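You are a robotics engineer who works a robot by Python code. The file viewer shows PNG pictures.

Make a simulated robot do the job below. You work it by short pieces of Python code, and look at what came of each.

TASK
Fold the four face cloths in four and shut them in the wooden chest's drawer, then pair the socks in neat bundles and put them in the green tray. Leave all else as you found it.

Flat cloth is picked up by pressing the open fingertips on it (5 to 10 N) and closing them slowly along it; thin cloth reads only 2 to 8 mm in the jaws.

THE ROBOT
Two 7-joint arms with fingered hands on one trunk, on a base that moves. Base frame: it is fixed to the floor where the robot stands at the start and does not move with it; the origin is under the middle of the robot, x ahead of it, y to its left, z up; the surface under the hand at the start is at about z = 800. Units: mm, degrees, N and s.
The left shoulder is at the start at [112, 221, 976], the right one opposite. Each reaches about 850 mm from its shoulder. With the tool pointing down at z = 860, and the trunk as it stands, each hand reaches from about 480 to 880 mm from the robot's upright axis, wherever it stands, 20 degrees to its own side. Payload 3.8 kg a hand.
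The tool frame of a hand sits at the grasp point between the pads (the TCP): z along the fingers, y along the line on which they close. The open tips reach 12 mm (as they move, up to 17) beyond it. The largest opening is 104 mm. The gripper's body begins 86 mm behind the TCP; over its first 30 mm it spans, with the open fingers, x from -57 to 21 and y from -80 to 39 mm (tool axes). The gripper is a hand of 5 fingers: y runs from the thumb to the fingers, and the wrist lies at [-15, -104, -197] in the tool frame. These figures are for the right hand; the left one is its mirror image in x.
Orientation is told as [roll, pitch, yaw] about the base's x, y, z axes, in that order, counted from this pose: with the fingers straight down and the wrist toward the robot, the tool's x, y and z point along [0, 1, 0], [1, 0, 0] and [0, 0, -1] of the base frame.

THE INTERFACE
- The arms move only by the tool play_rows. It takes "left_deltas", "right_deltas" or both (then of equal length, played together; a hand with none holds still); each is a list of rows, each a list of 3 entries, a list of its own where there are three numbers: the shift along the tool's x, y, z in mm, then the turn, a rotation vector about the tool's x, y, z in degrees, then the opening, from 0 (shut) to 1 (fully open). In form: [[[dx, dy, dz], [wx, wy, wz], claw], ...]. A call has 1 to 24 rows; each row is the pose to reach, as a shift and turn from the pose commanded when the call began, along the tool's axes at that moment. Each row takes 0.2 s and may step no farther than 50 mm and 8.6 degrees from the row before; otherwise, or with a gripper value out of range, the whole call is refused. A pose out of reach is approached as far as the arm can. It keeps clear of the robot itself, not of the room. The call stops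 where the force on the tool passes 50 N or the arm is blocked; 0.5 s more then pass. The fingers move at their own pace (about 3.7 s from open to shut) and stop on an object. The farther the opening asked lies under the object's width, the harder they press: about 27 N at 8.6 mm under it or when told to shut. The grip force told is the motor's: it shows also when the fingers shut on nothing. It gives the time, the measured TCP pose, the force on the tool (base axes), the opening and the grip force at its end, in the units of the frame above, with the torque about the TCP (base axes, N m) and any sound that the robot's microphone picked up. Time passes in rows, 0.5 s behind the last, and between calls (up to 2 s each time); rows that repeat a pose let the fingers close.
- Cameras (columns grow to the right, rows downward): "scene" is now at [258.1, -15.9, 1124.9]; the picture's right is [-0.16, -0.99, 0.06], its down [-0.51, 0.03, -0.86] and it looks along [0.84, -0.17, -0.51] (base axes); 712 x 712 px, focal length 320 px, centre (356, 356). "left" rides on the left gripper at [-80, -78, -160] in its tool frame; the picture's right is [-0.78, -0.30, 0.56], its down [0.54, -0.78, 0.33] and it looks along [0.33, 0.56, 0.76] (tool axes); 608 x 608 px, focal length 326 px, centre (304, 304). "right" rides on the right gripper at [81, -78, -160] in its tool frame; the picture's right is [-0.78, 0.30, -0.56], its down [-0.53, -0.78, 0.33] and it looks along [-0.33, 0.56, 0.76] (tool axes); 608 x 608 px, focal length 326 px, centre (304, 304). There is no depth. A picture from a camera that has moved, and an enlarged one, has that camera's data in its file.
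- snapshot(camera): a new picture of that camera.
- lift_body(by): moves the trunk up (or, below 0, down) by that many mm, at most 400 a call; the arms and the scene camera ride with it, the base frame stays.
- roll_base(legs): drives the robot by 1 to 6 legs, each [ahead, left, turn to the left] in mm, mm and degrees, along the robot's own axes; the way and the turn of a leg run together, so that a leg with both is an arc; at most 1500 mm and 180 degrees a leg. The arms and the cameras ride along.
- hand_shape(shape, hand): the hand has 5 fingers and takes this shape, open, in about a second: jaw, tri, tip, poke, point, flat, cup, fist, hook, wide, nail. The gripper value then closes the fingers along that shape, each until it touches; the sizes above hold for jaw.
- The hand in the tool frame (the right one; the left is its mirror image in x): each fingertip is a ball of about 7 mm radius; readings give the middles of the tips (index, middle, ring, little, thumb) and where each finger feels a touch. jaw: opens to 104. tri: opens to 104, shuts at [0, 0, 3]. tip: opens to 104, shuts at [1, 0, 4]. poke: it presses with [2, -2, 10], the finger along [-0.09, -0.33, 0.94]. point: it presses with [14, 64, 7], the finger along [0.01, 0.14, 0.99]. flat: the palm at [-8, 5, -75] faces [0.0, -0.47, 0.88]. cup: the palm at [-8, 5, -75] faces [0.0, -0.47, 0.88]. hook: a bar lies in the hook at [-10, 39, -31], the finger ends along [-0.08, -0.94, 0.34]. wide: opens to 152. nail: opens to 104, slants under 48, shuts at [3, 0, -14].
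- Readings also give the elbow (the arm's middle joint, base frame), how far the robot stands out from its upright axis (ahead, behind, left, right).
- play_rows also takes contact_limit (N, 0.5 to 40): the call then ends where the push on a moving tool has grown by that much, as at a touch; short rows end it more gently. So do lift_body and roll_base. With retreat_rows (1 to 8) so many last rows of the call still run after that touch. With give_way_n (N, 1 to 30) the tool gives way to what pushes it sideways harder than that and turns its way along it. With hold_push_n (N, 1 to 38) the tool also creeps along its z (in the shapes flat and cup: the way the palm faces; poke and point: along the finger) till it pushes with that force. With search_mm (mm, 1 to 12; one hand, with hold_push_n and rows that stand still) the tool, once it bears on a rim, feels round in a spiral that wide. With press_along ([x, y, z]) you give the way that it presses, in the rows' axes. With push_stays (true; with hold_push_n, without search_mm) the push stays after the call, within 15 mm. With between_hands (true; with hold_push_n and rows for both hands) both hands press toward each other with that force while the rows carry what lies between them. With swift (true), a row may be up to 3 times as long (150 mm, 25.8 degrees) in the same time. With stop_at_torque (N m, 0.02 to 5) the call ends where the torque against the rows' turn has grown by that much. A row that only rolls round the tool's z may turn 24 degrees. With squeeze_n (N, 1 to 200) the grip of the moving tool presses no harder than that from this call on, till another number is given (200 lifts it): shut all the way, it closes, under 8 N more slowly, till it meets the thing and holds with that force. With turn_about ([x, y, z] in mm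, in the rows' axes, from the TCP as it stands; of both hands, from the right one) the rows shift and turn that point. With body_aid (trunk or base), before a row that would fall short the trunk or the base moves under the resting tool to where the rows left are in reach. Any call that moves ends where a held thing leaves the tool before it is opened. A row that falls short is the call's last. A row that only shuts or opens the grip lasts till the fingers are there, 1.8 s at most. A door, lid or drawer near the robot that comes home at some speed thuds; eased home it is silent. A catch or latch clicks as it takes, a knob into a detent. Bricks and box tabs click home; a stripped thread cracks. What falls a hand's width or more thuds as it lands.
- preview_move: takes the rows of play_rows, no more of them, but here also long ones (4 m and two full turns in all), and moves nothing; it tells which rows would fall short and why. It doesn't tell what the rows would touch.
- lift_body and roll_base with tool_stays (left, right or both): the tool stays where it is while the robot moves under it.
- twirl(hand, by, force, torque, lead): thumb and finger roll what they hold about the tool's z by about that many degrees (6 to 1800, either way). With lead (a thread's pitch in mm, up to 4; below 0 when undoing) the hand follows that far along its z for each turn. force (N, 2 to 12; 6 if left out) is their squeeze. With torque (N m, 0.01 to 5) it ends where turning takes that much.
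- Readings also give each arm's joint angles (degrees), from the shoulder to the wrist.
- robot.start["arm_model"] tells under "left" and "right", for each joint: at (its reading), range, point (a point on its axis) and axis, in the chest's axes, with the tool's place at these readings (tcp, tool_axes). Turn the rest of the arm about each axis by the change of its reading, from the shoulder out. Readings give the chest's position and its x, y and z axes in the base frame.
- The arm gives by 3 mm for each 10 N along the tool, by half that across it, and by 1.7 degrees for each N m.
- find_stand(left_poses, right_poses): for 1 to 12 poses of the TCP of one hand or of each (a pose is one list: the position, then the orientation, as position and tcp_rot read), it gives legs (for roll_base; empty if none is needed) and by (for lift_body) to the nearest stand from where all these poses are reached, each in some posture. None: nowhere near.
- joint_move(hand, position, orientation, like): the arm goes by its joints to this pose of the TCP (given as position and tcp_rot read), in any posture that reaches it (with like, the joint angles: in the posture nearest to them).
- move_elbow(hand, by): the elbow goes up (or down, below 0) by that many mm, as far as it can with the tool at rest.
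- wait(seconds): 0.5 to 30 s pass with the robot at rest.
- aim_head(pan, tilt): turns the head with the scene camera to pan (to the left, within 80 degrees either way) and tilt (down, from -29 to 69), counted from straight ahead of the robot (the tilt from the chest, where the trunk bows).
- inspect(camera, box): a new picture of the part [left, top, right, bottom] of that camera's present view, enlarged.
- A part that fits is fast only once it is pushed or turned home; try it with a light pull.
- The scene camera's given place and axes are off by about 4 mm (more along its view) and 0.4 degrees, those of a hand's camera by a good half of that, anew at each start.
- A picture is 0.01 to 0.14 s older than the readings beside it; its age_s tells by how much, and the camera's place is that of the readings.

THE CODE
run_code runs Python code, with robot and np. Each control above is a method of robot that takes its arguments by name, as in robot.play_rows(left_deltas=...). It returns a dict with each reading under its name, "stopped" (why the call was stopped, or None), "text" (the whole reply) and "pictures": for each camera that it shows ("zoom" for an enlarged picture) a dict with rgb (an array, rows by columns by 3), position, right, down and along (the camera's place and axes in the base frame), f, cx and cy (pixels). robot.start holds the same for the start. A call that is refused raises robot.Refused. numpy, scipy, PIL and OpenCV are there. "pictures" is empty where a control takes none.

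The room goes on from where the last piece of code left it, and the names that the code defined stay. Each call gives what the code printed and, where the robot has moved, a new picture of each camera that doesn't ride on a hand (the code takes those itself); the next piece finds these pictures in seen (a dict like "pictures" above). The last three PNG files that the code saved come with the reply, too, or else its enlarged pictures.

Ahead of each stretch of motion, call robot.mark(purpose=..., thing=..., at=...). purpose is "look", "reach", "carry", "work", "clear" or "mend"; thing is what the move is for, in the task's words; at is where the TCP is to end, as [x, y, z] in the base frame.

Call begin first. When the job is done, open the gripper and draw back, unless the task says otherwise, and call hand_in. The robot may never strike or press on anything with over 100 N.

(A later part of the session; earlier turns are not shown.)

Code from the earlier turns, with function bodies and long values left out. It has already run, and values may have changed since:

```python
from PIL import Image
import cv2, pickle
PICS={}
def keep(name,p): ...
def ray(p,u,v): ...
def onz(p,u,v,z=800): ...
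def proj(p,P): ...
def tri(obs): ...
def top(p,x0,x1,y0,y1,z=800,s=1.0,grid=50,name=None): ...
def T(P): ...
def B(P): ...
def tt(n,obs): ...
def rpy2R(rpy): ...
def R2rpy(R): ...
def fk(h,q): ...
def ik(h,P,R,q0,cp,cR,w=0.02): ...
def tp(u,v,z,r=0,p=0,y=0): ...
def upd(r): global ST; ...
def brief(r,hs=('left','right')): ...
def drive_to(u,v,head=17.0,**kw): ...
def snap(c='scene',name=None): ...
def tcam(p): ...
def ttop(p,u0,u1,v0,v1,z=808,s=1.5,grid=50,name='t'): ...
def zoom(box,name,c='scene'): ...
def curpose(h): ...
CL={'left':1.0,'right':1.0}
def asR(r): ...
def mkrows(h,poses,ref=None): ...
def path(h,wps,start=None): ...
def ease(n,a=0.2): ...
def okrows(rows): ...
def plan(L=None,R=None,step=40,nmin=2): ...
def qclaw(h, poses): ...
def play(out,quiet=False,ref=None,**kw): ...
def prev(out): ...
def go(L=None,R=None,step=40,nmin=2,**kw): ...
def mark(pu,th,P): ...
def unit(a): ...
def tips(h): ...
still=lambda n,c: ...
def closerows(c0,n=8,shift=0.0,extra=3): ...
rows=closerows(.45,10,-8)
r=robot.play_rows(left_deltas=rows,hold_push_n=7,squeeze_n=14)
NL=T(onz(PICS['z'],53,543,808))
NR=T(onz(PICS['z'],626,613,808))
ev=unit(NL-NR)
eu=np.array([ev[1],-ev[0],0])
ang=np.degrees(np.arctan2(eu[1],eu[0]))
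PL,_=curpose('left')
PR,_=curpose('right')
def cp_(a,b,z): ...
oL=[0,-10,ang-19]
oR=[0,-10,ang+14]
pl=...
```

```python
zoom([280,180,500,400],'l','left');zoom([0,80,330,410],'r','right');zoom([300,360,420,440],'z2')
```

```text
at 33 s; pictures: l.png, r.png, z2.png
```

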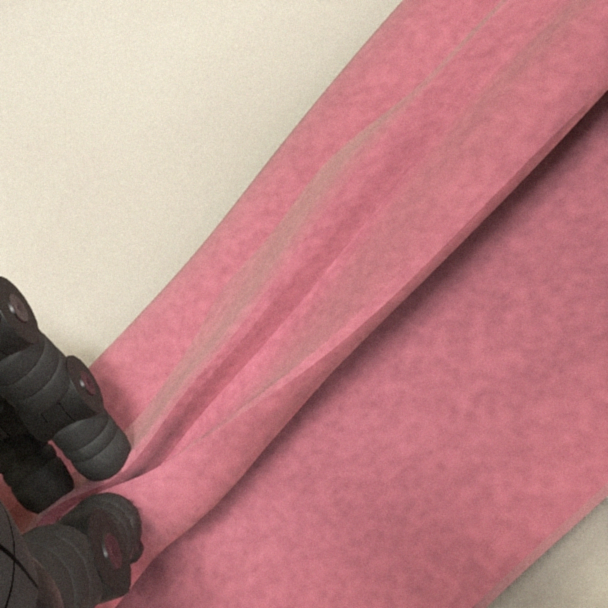

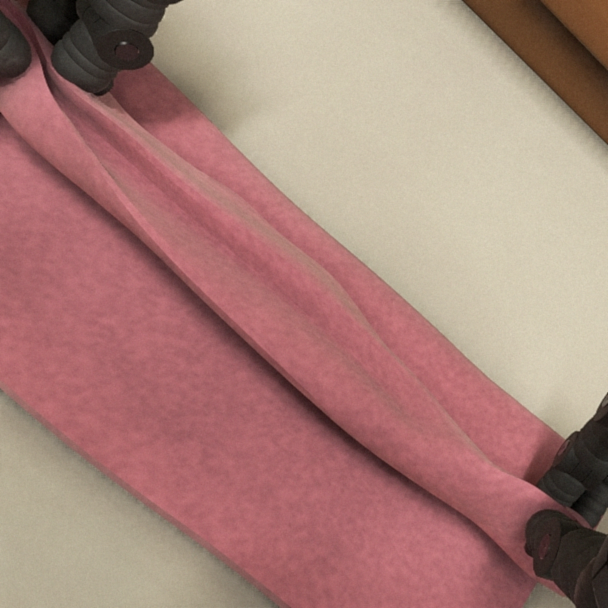

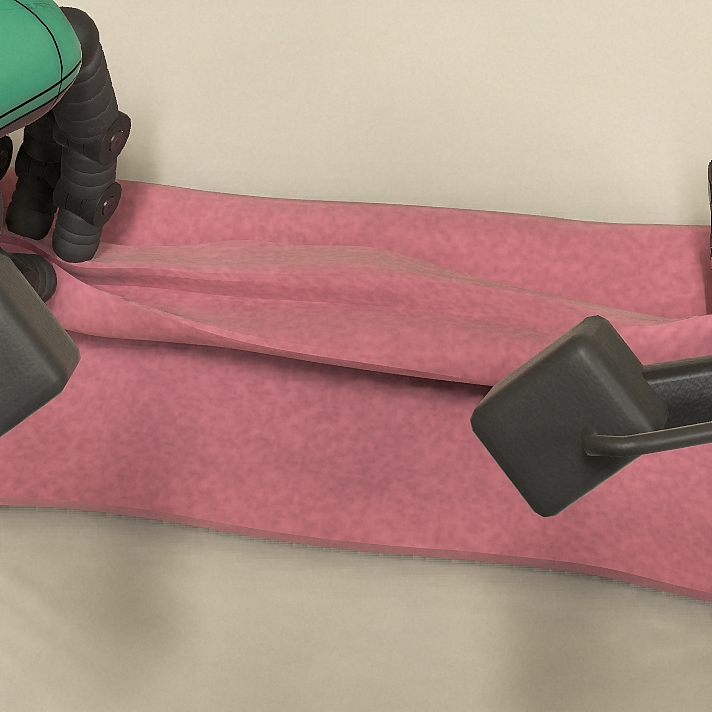

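```python
mark('clear','pink face cloth',cp_(35,24,838))
go(L=[(cp_(46,219,836),None,.36)],R=[(cp_(35,24,836),None,.36)],step=4,nmin=7,squeeze_n=14)
snap('left','l');snap('right','r');zoom([260,290,460,490],'z')
```

```text
t 34.7 stopped: None
  L uvz [ 319.5 -407.5  835.8] rpy [  0.4  -9.7 -26.9] F [-0.   0.3 -0.1] op 34.1 gf 0.1 q [ 46  54 -56 128  30 -60  42]
  R uvz [ 282.1 -600.6  835.3] rpy [ 0.1 -9.9  6.4] F [0.  0.1 0.1] op 36.6 gf 0.1 q [ 63  57 -80 137  16 -77  78]
   > left joints allow a turn about the tool's z of: [210.0, -70.0]
   > right joints allow a turn about the tool's z of: [90.0, -250.0]
at 35 s; pictures: scene, l.png, r.png, z.png
```

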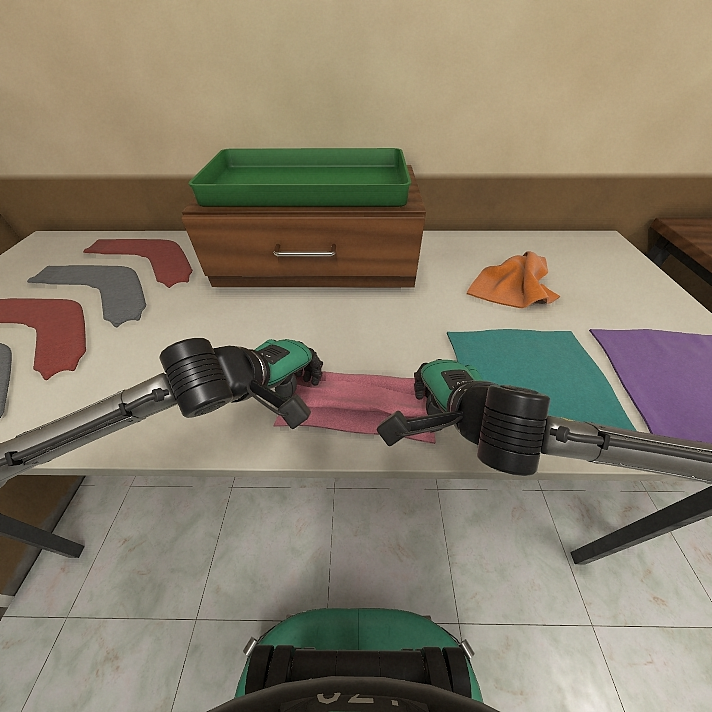

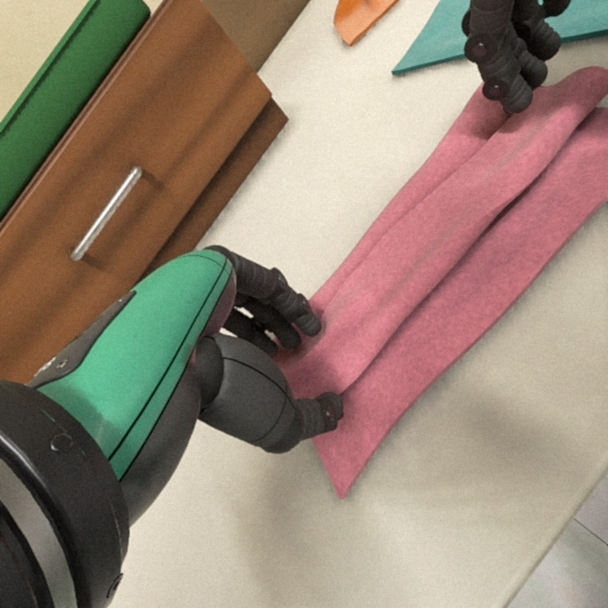

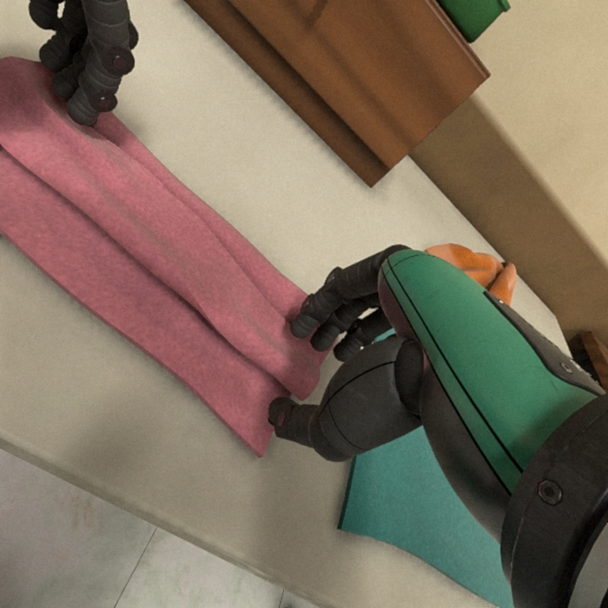

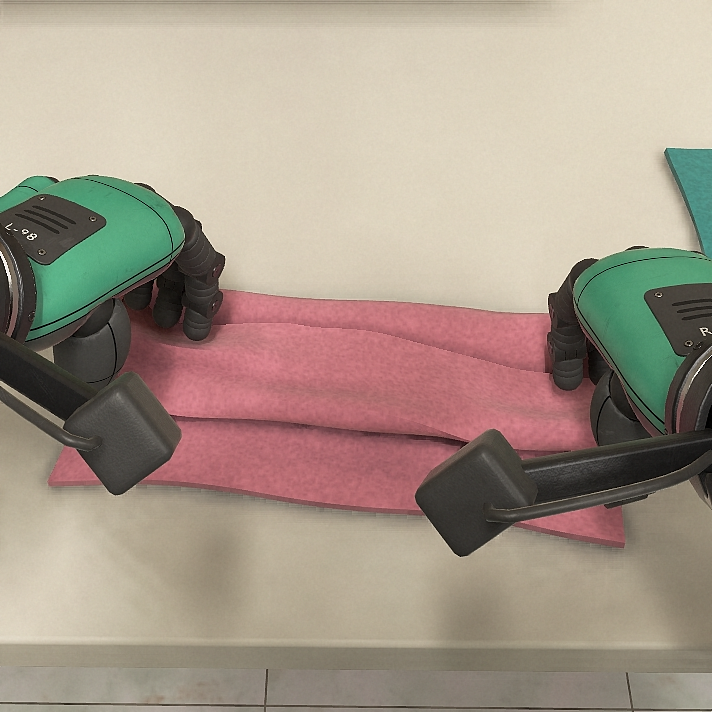

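```python
ims=[]
for z in (815,828):
    ims.append(np.hstack([ttop(PICS[k],220,420,-650,-330,z=z,s=1.6,grid=25,name=None) for k in('l','z','r')]))
Image.fromarray(np.vstack(ims)).save('t.png')
zoom([400,40,608,248],'l2','left');zoom([0,20,200,220],'r2','right')
print(tips('left'),tips('right'))
```

```text
[[ 340.3 -424.6  836.4]
 [ 348.3 -409.4  836. ]
 [ 354.5 -395.5  840.7]
 [ 362.5 -381.   852.9]
 [ 297.2 -396.5  827.8]] [[ 307.3 -592.3  836.2]
 [ 308.8 -609.1  835.4]
 [ 311.  -624.8  839.7]
 [ 312.4 -640.5  851.8]
 [ 256.2 -603.8  828.1]]
at 35 s; pictures: t.png, l2.png, r2.png
```

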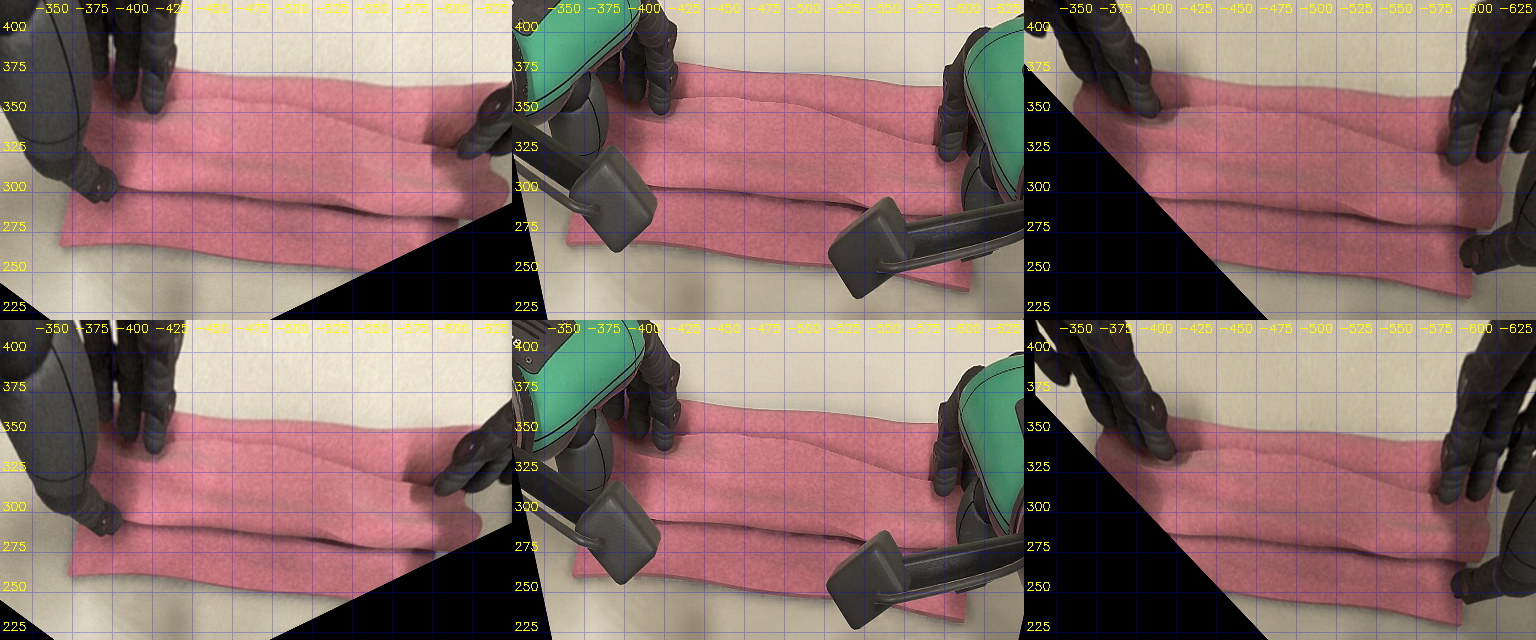

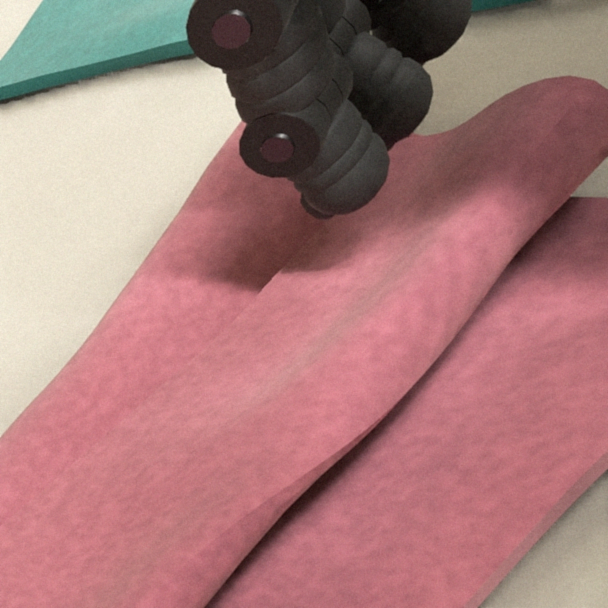

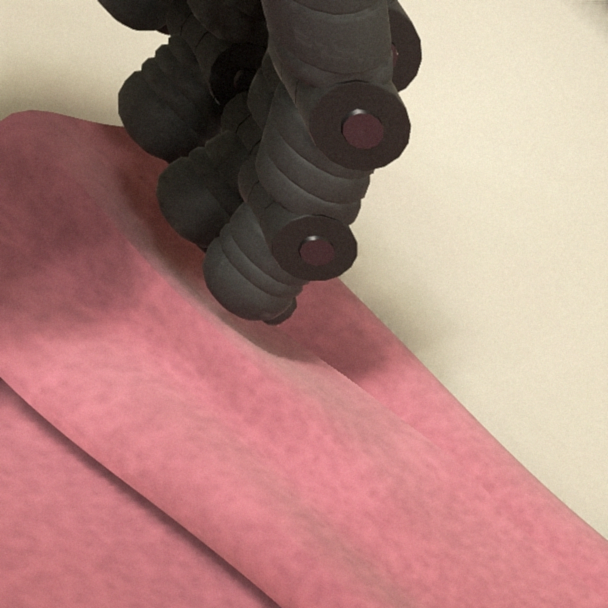

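```python
def tcp_for(tip,rpy,off): return np.asarray(tip,float)-rpy2R(rpy)@np.asarray(off,float)
fL=[2.5,25,4];fR=[-2.5,25,4]
tl=tips('left')[:2].mean(0);tr=tips('right')[:2].mean(0);print(tl,tr)
def wp(t0,da,z,rpy,off,c): 
    t=t0+da*eu;t[2]=z;return (tcp_for(t,rpy,off),rpy,c)
Lw=[wp(tl,6,829,[0,-4,ang-17],fL,None),wp(tl,-8,825,[0,0,ang-16],fL,None),wp(tl,-40,824,[0,7,ang-14],fL,None),wp(tl,-72,824,[0,14,ang-12],fL,None)]
Rw=[wp(tr,8,826,[0,-4,ang+14],fR,None),wp(tr,-6,822,[0,0,ang+14],fR,None),wp(tr,-34,821,[0,7,ang+14],fR,None),wp(tr,-62,821,[0,14,ang+14],fR,None)]
pl=plan(L=Lw,R=Rw,step=12);print(len(pl['left']));r=prev(pl)
if 'every row' in r['text']:
    mark('mend','pink face cloth',Rw[-1][0])
    play(pl)
    snap('left','l');snap('right','r');zoom([260,290,460,490],'z')
```

```text
[ 344.3 -417.   836.2] [ 308.  -600.7  835.8]
14
preview: every row is in reach
left fingertips at the last pose, as now bent (base frame): [[380.0, -319.0, 824.0], [381.0, -302.0, 824.0], [383.0, -286.0, 828.0], [388.0, -270.0, 839.0], [330.0, -311.0, 838.0]]
right fingertips at the last pose, as now bent (base frame): [[406.0, -486.0, 821.0], [413.0, -502.0, 821.0], [420.0, -516.0, 825.0], [431.0, -529.0, 836.0], [361.0, -512.0, 834.0]]
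t 37.8 stopped: None
  L uvz [ 250.2 -402.1  834.6] rpy [ -0.1  14.  -19.6] F [0.1 0.2 0.2] op 36.9 gf 0.0 q [ 52  46 -56 128  46 -89  47]
  R uvz [ 222.7 -591.9  830.7] rpy [ 0.  13.7  6.5] F [ 0.6 -0.1  0.6] op 37.5 gf 0.1 q [ 67  52 -76 134  46 -88  72]
   > left joints allow a turn about the tool's z of: [210.0, -120.0]
   > right joints allow a turn about the tool's z of: [100.0, -230.0]
at 38 s; pictures: scene, l.png, r.png, z.png
```

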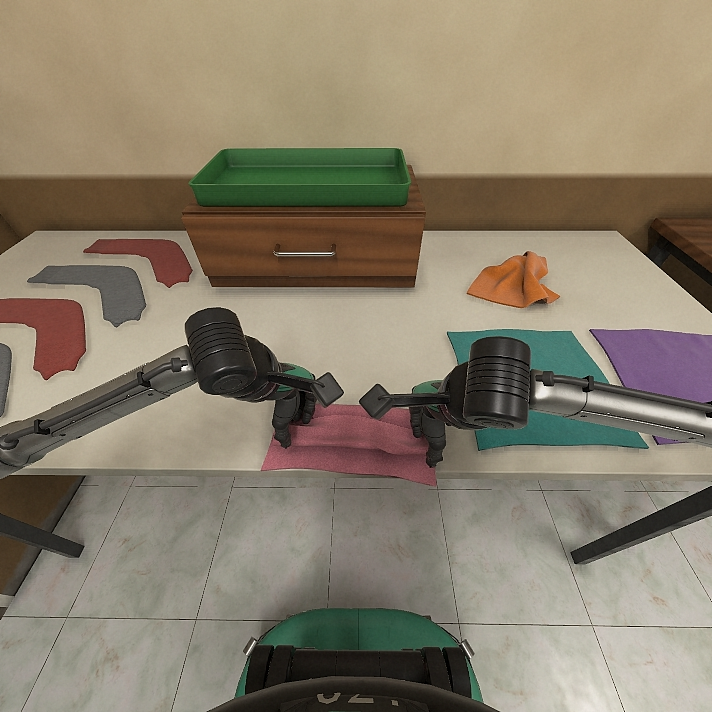

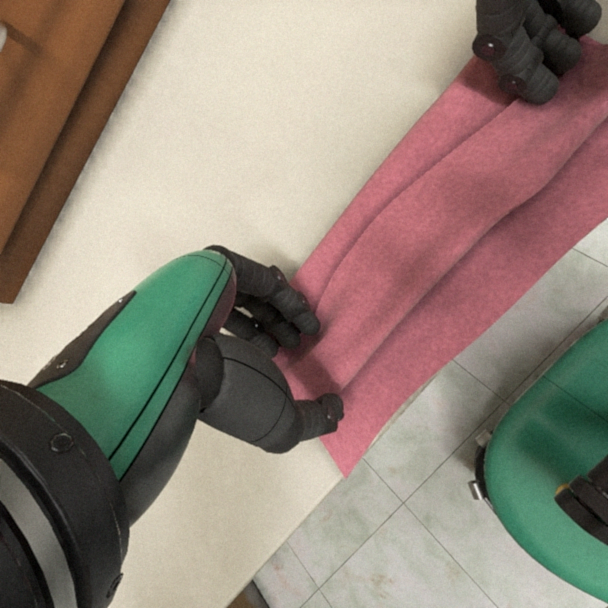

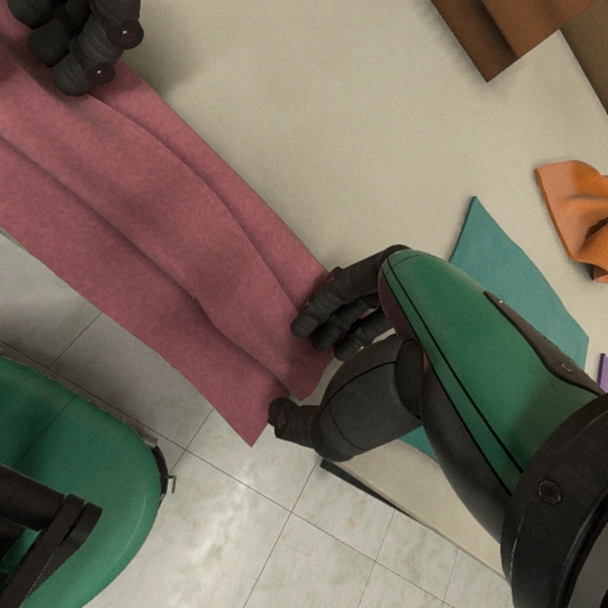

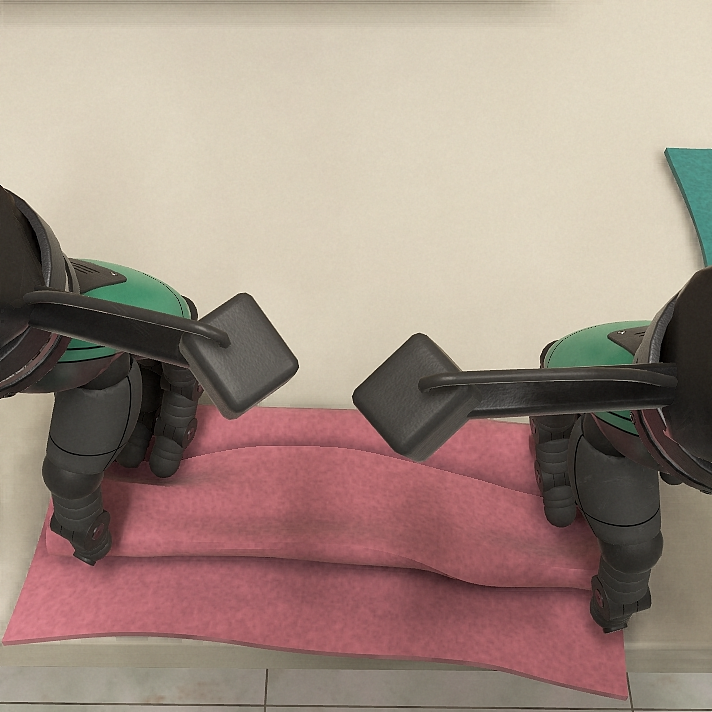

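```python
ims=[ttop(PICS[k],150,350,-650,-330,z=822,s=1.6,grid=25,name=None) for k in('l','z','r')]
Image.fromarray(np.hstack(ims)).save('t.png')
tl=tips('left');tr=tips('right');print(tl,tr)
tl=tl[:2].mean(0);tr=tr[:2].mean(0)
Lw=[wp(tl,0,824,[0,-3,ang-12],[2.5,31,4],.46)]
Rw=[wp(tr,0,821,[0,-3,ang+14],[-2.5,28,4],.41)]
print(Lw,Rw)
pl=plan(L=Lw,R=Rw,step=25);r=prev(pl)
```

```text
[[ 270.6 -416.4  826. ]
 [ 276.9 -399.6  824. ]
 [ 283.1 -385.7  828.5]
 [ 293.7 -371.7  839.3]
 [ 225.5 -393.7  837.3]] [[ 246.  -583.7  821.1]
 [ 247.1 -601.6  821. ]
 [ 251.2 -616.   824.4]
 [ 257.5 -631.2  835.6]
 [ 196.  -595.2  834.6]]
[(array([ 243.5, -399.9,  826.4]), [0, -3, np.float64(-19.59870350178635)], 0.46)] [(array([ 218.3, -593.3,  823.5]), [0, -3, np.float64(6.401296498213649)], 0.41)]
preview: every row is in reach
left fingertips at the last pose, as now bent (base frame): [[375.0, -319.0, 825.0], [376.0, -302.0, 824.0], [376.0, -286.0, 828.0], [379.0, -270.0, 840.0], [324.0, -310.0, 822.0]]
right fingertips at the last pose, as now bent (base frame): [[404.0, -488.0, 821.0], [410.0, -505.0, 821.0], [417.0, -519.0, 825.0], [424.0, -533.0, 837.0], [358.0, -515.0, 819.0]]
at 38 s; pictures: scene, t.png
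```

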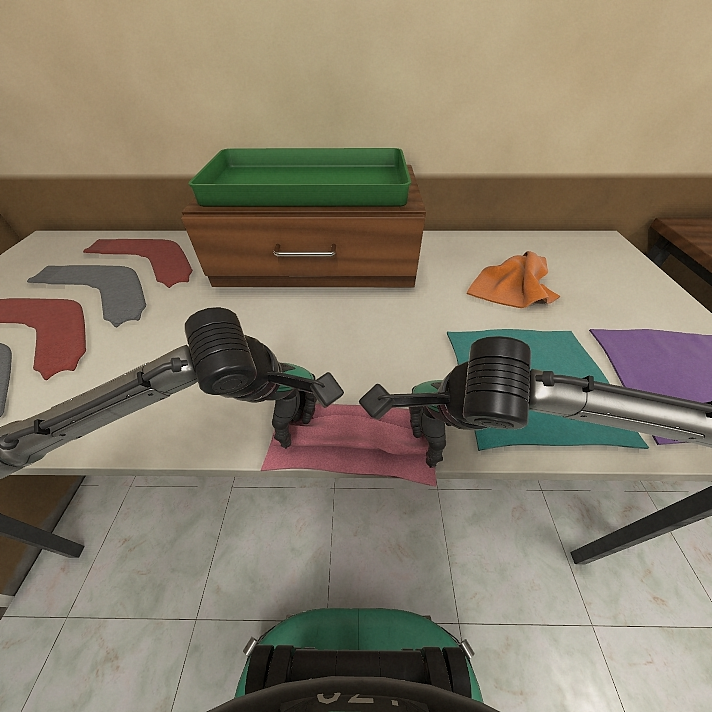

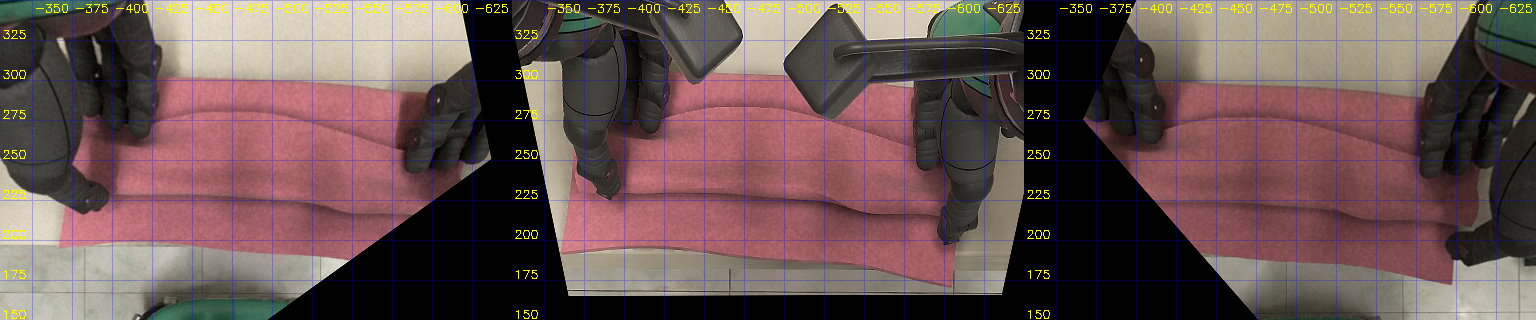

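```python
mark('mend','pink face cloth',Rw[-1][0])
play(pl)
r=robot.play_rows(left_deltas=closerows(.46,10,12),right_deltas=closerows(.41,10,12),squeeze_n=14);brief(r);CL['left']=CL['right']=0
print(r['left_fingertips'],r['right_fingertips'])
snap('left','l');snap('right','r');zoom([250,310,450,510],'z')
```

```text
t 39.3 stopped: None
  L uvz [ 243.3 -400.2  826. ] rpy [  0.1  -2.7 -19.4] F [-0.   0.5  0.4] op 46.2 gf 0.2 q [ 41  56 -58 139  25 -74  54]
  R uvz [ 218.5 -593.5  824. ] rpy [ 0.  -2.8  6.5] F [ 0.1 -0.   0.4] op 42.5 gf 0.1 q [ 63  57 -84 144  20 -84  81]
   > left joints allow a turn about the tool's z of: [230.0, -50.0]
   > right joints allow a turn about the tool's z of: [80.0, -260.0]
t 42.4 stopped: None
  L uvz [ 254.4 -404.3  826.5] rpy [  0.1  -2.6 -19.4] F [-0.2  0.5  0.5] op 12.1 gf 13.8 q [ 42  54 -58 137  26 -75  53]
  R uvz [ 230.3 -592.4  824.6] rpy [ 0.  -2.8  6.4] F [0.1 0.4 1.1] op 4.0 gf 14.0 q [ 63  56 -83 142  21 -83  80]
   > left_mean force: [-0.32, 0.21, 0.33]
   > right_mean force: [0.09, 0.3, 1.05]
   > left joints allow a turn about the tool's z of: [230.0, -50.0]
   > right joints allow a turn about the tool's z of: [80.0, -250.0]
[[-6.4, 12.8, 3.9], [10.6, 13.9, 3.0], [27.4, 8.9, -0.2], [43.2, 11.5, -11.5], [-2.2, -4.5, -0.3]] [[7.1, 8.7, 4.3], [-11.7, 10.2, 4.3], [-27.8, 4.6, 0.8], [-41.7, 5.5, -12.1], [0.9, -9.0, 1.4]]
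at 42 s; pictures: scene, l.png, r.png, z.png
```

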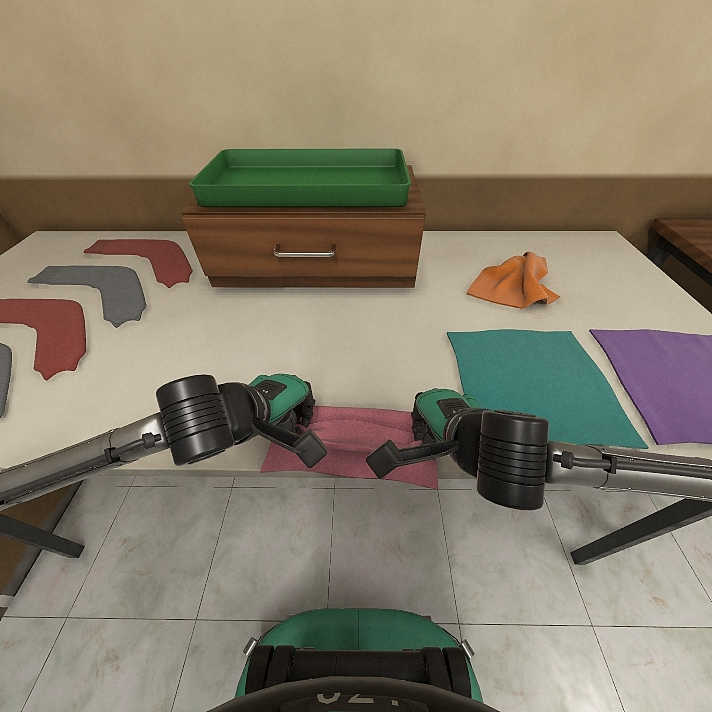

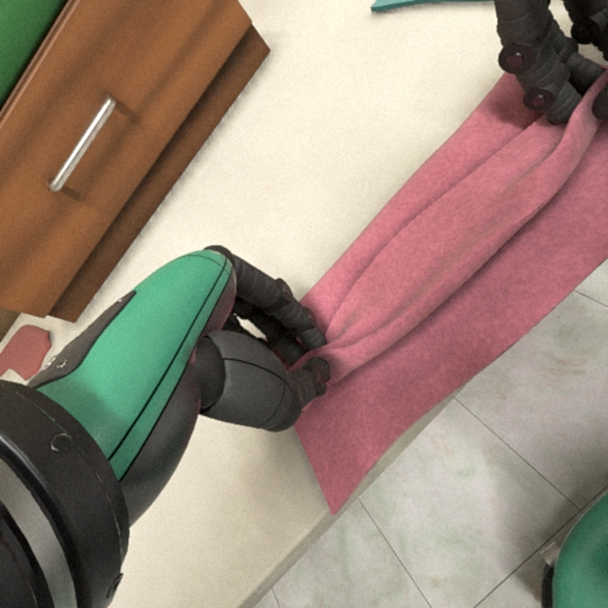

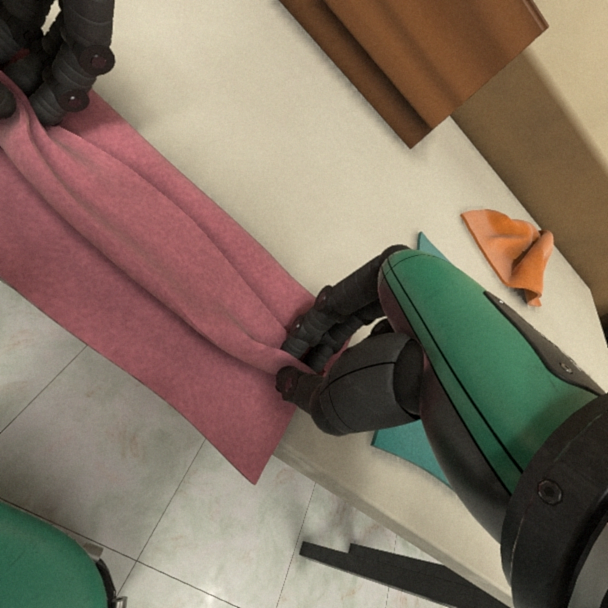

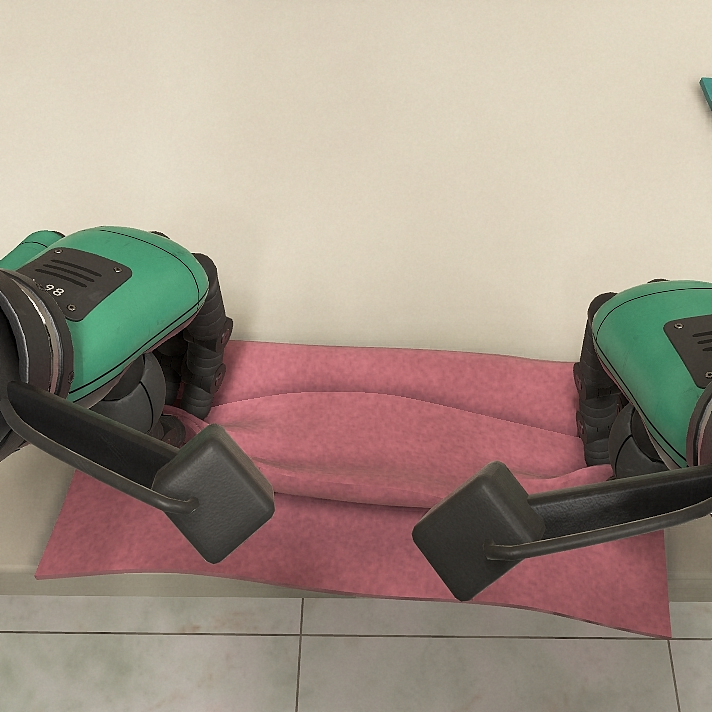

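```python
oL=[0,-3,-14];oR=[0,-3,14]
mark('mend','pink face cloth',[485,-585,826])
pl=plan(L=[([280,-403,865],None,None),([350,-400,885],None,None),([430,-397,858],None,None),([490,-396,828],oL,None)],
        R=[([260,-591,865],None,None),([340,-589,885],None,None),([426,-586,856],None,None),([490,-586,826],oR,None)],step=22)
play(pl)
snap('left','l');snap('right','r');zoom([260,280,460,480],'z')
```

```text
t 46.2 stopped: None
  L uvz [ 490.2 -396.   829.1] rpy [ -0.2  -3.2 -14.2] F [-0.3 -0.5 -0.1] op 8.7 gf 14.0 q [ 62  30 -56  85  38 -64  32]
  R uvz [ 490.3 -586.8  825.8] rpy [ 0.  -3.  13.8] F [0.1 0.9 0.2] op 3.1 gf 13.7 q [ 75  34 -75  84  44 -57  42]
   > left joints allow a turn about the tool's z of: [80.0, -110.0]
   > right joints allow a turn about the tool's z of: [100.0, -80.0]
at 46 s; pictures: scene, l.png, r.png, z.png
```

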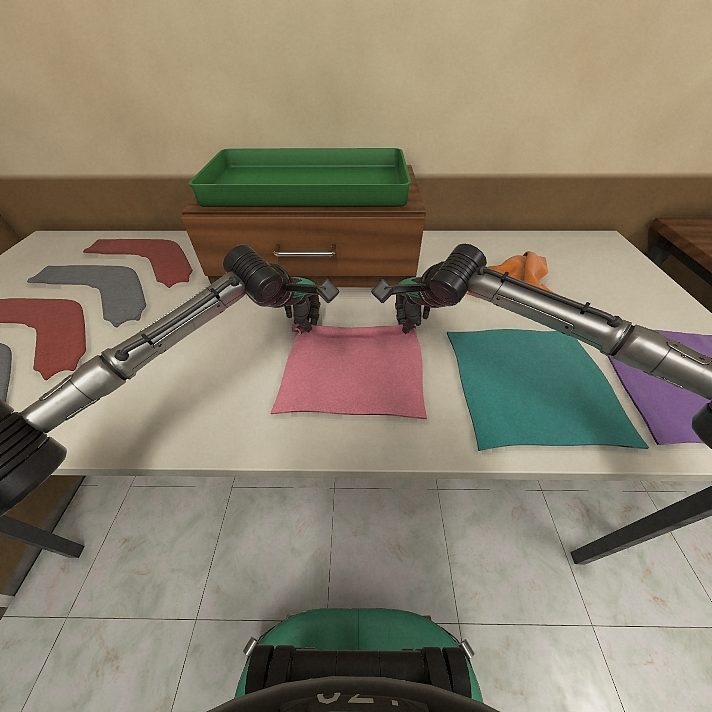

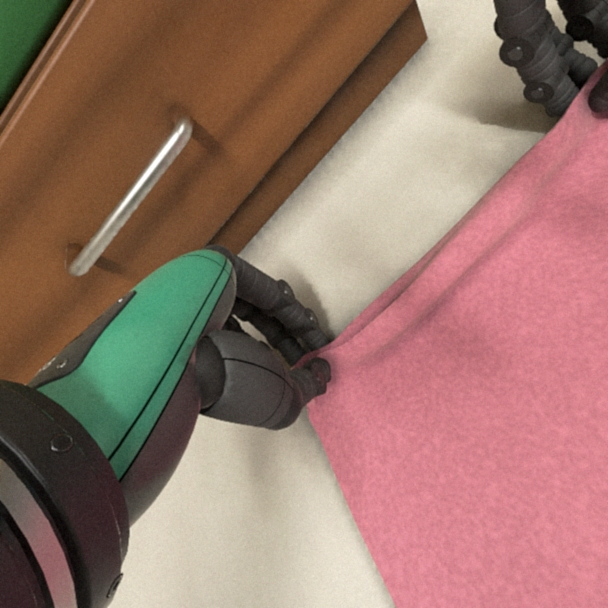

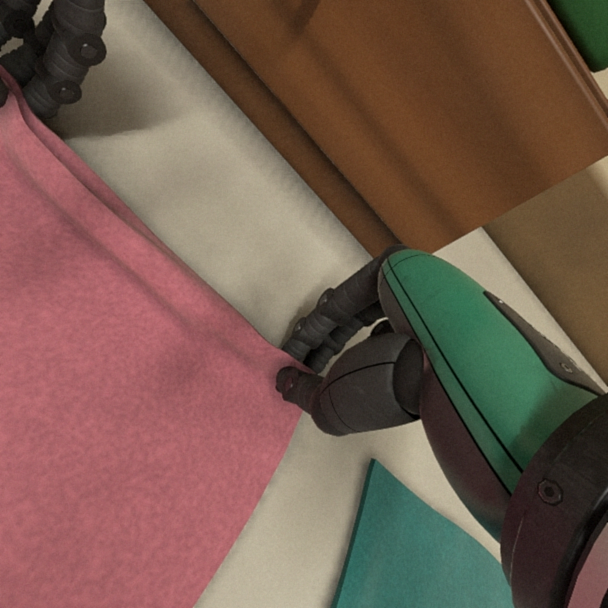

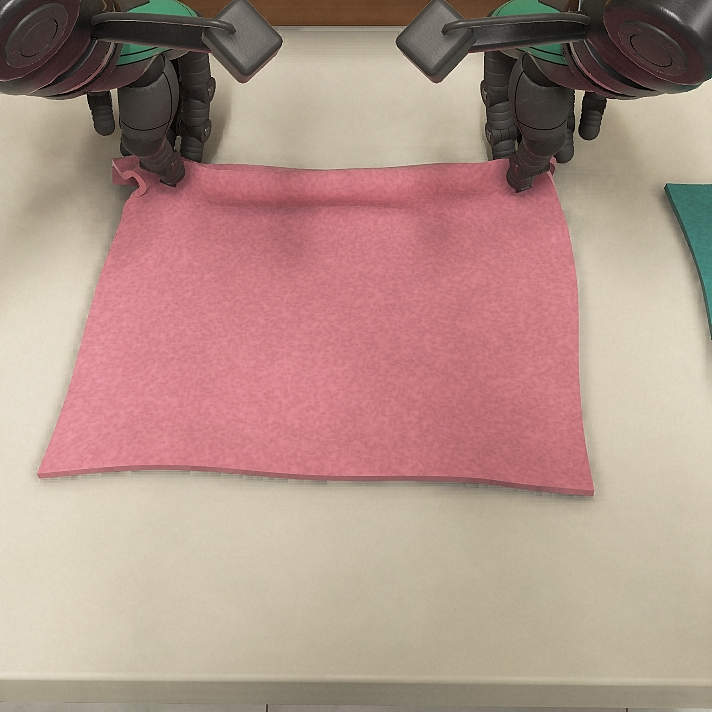

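```python
mark('mend','pink face cloth',[440,-586,828])
go(L=[([486,-396,862],None,None),([472,-396,868],None,None),([452,-396,848],None,None),([432,-396,830],None,None)],
   R=[([486,-586,860],None,None),([472,-586,866],None,None),([452,-586,846],None,None),([432,-586,828],None,None)],step=14)
snap('left','l');snap('right','r');zoom([260,280,460,480],'z')
```

```text
t 48.4 stopped: None
  L uvz [ 432.2 -396.1  829.4] rpy [ -0.2  -3.3 -14.2] F [ 0.1 -0.2  0.2] op 8.7 gf 13.9 q [ 57  38 -56 101  35 -68  39]
  R uvz [ 431.8 -586.2  828.1] rpy [ 0.  -3.  13.8] F [0.3 0.6 0.4] op 3.1 gf 14.4 q [ 73  41 -76 100  40 -62  51]
   > left joints allow a turn about the tool's z of: [130.0, -80.0]
   > right joints allow a turn about the tool's z of: [140.0, -130.0]
at 48 s; pictures: scene, l.png, r.png, z.png
```

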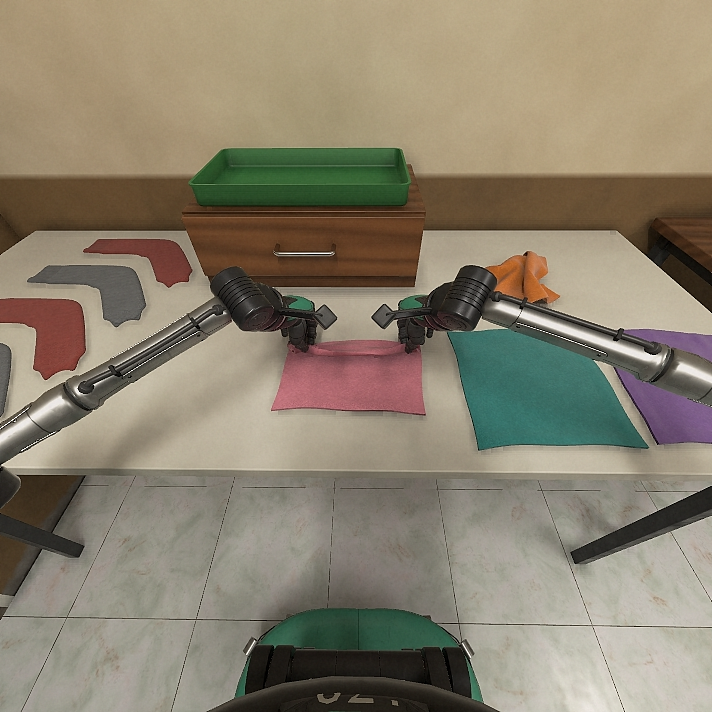

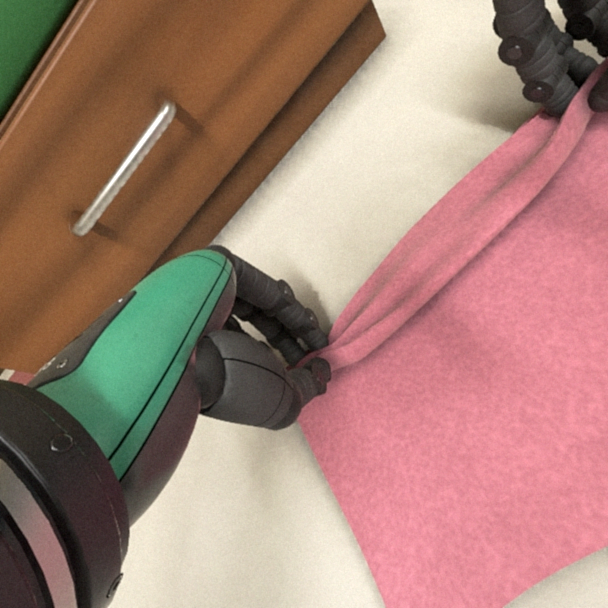

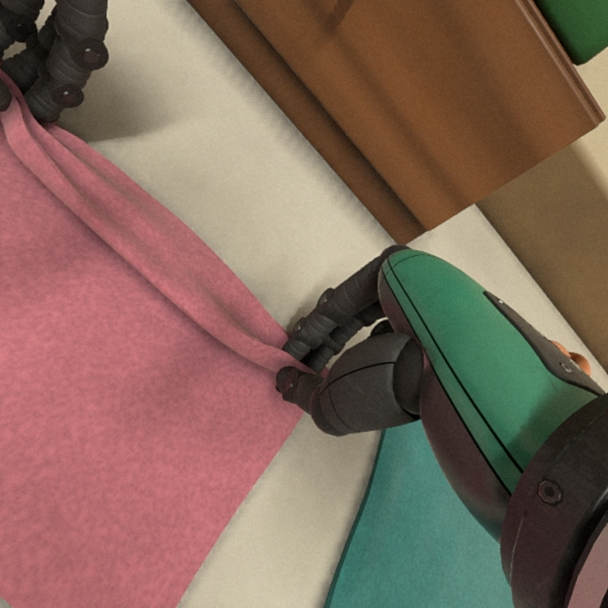

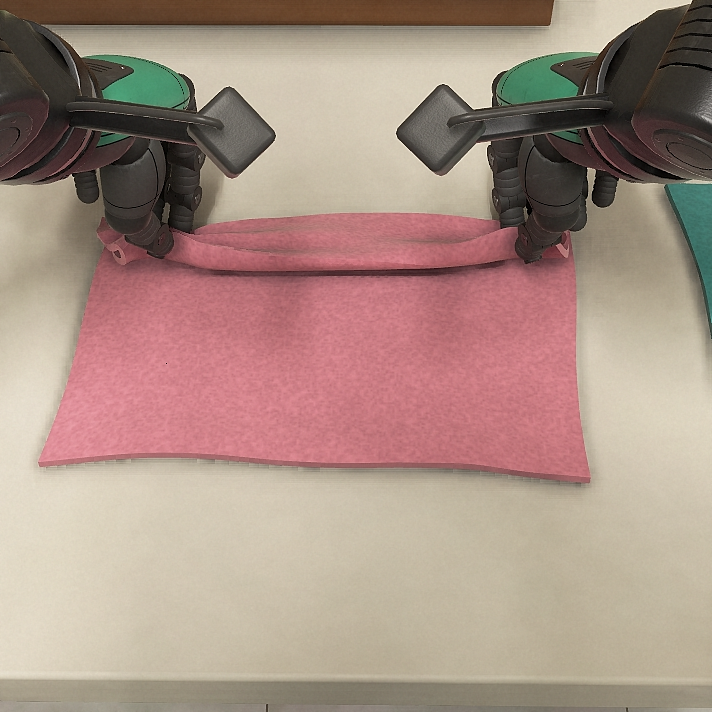

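```python
mark('mend','pink face cloth',[500,-586,826])
go(L=[([465,-396,833],None,None),([492,-396,826],None,None)],R=[([465,-586,831],None,None),([492,-586,824],None,None)],step=16,quiet=True)
mark('clear','pink face cloth',[505,-586,840])
go(L=[([505,-396,827],None,.3),([500,-396,862],None,.45)],R=[([505,-586,825],None,.3),([500,-586,860],None,.45)],step=6,nmin=9)
snap('left','l');snap('right','r');zoom([260,280,460,480],'z')
```

```text
t 52.2 stopped: None
  L uvz [ 500.4 -396.   862.3] rpy [ -0.2  -3.2 -14.3] F [-0.   0.3 -0.2] op 44.6 gf 0.1 q [ 66  29 -54  84  40 -67  30]
  R uvz [ 500.3 -586.4  859.7] rpy [ 0.  -2.9 13.8] F [0.3 0.  0.1] op 46.5 gf 0.1 q [ 78  33 -74  83  48 -60  40]
   > left joints allow a turn about the tool's z of: [80.0, -100.0]
   > right joints allow a turn about the tool's z of: [100.0, -80.0]
at 52 s; pictures: scene, l.png, r.png, z.png
```

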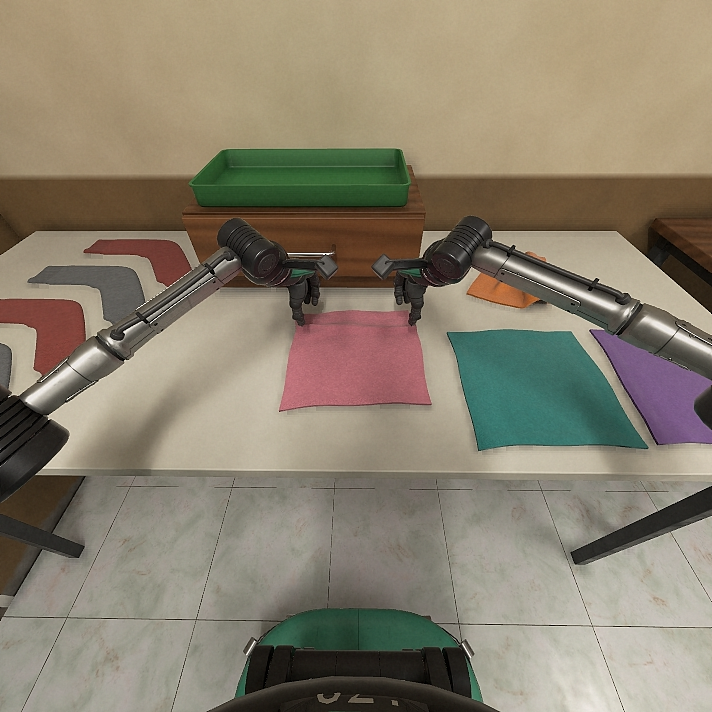

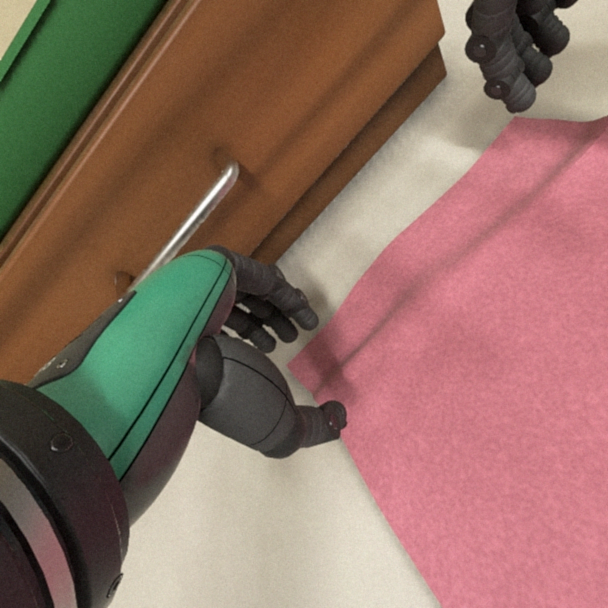

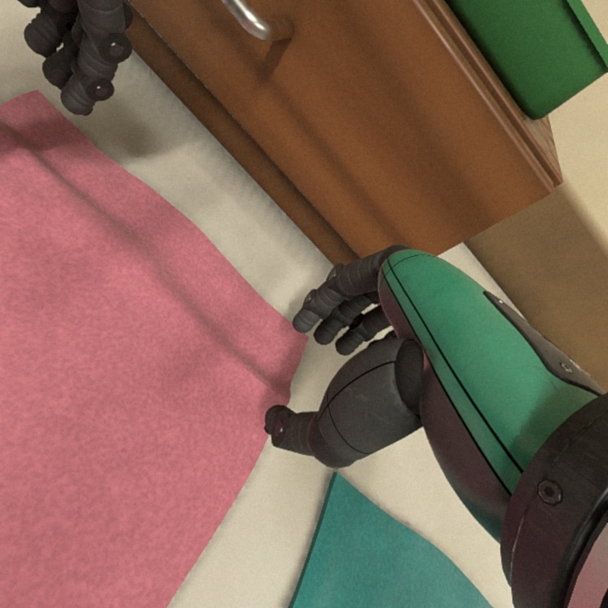

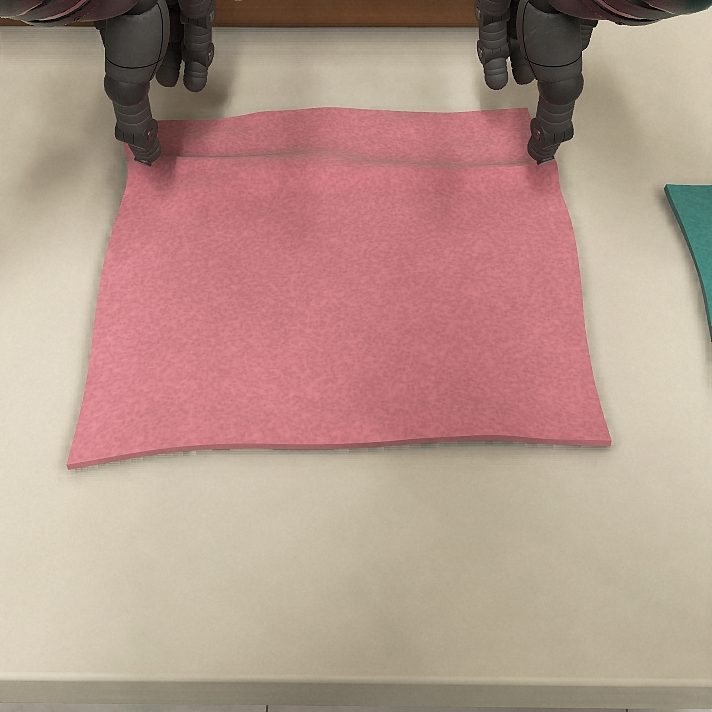

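```python
z=PICS['z']
C=dict(FR=T(onz(z,528,108,808)),NL=T(onz(z,67,465,808)),NR=T(onz(z,611,441,808)))
print(C)
print('left cam FL,FR',T(onz(PICS['l'],288,364,808)),T(onz(PICS['l'],514,118,808)))
print('right cam FL,FR',T(onz(PICS['r'],39,90,808)),T(onz(PICS['r'],308,335,808)))
ims=[ttop(PICS[k],270,620,-660,-330,z=808,s=1.55,grid=25,name=None) for k in('l','z','r')]
Image.fromarray(np.hstack(ims)).save('t.png')
```

```text
{'FR': array([ 566.5, -611.1,  808. ]), 'NL': array([ 301.3, -365.4,  808. ]), 'NR': array([ 315.6, -623.8,  808. ])}
left cam FL,FR [ 551.4 -361.7  808. ] [ 565.8 -612.3  808. ]
right cam FL,FR [ 549.4 -346.3  808. ] [ 562.6 -599.1  808. ]
at 52 s; pictures: t.png
```

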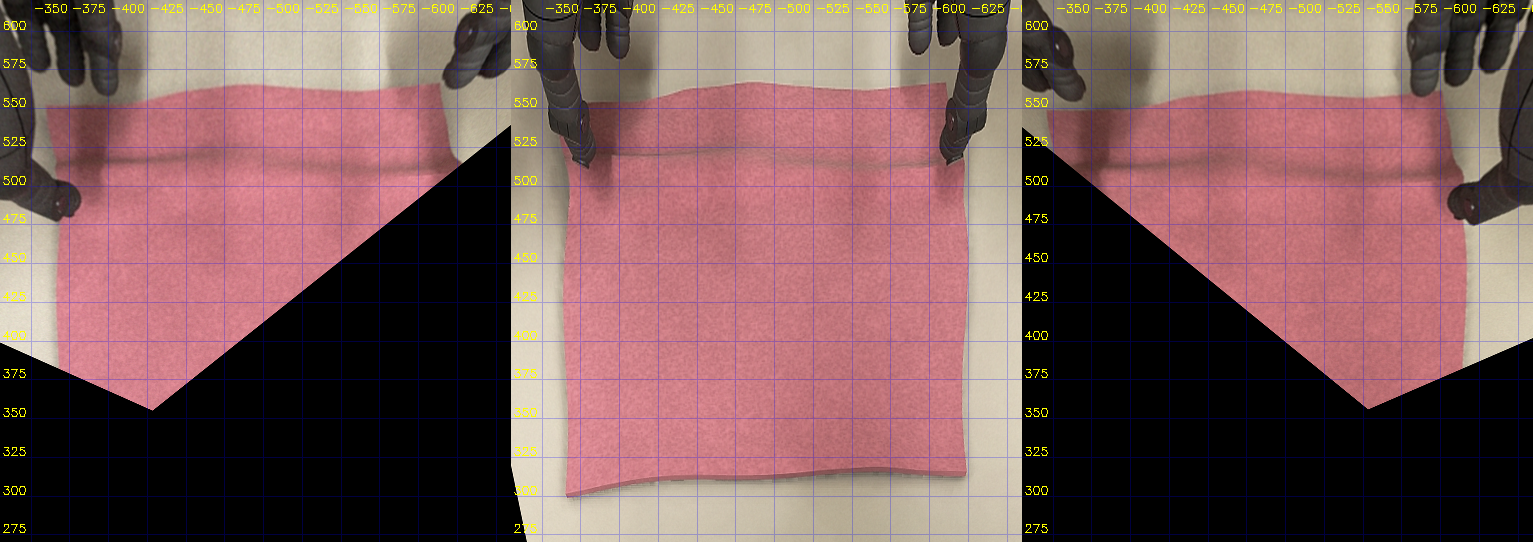

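```python
def overlay(p,pts,name,r=7):
    im=np.ascontiguousarray(p['rgb']).copy()
    uv,zc=proj(p,B(pts))
    for (u,v),d in zip(uv,zc):
        if d>1: cv2.circle(im,(int(round(u)),int(round(v))),int(round(p['f']*r/d)),(0,255,255),1,cv2.LINE_AA)
    Image.fromarray(im).save(name+'.png')
al=np.vstack([tips('left'),tips('right')])
overlay(zoom([280,270,440,350],'z3'),al,'o1')
overlay(zoom([200,260,400,460],'z4','right'),al,'o2')
overlay(zoom([210,260,410,460],'z5','left'),al,'o3')
for n in('o1','o2','o3'): Image.open(n+'.png').save(n+'b.png')
```

```text
at 52 s; pictures: o1b.png, o2b.png, o3b.png
```

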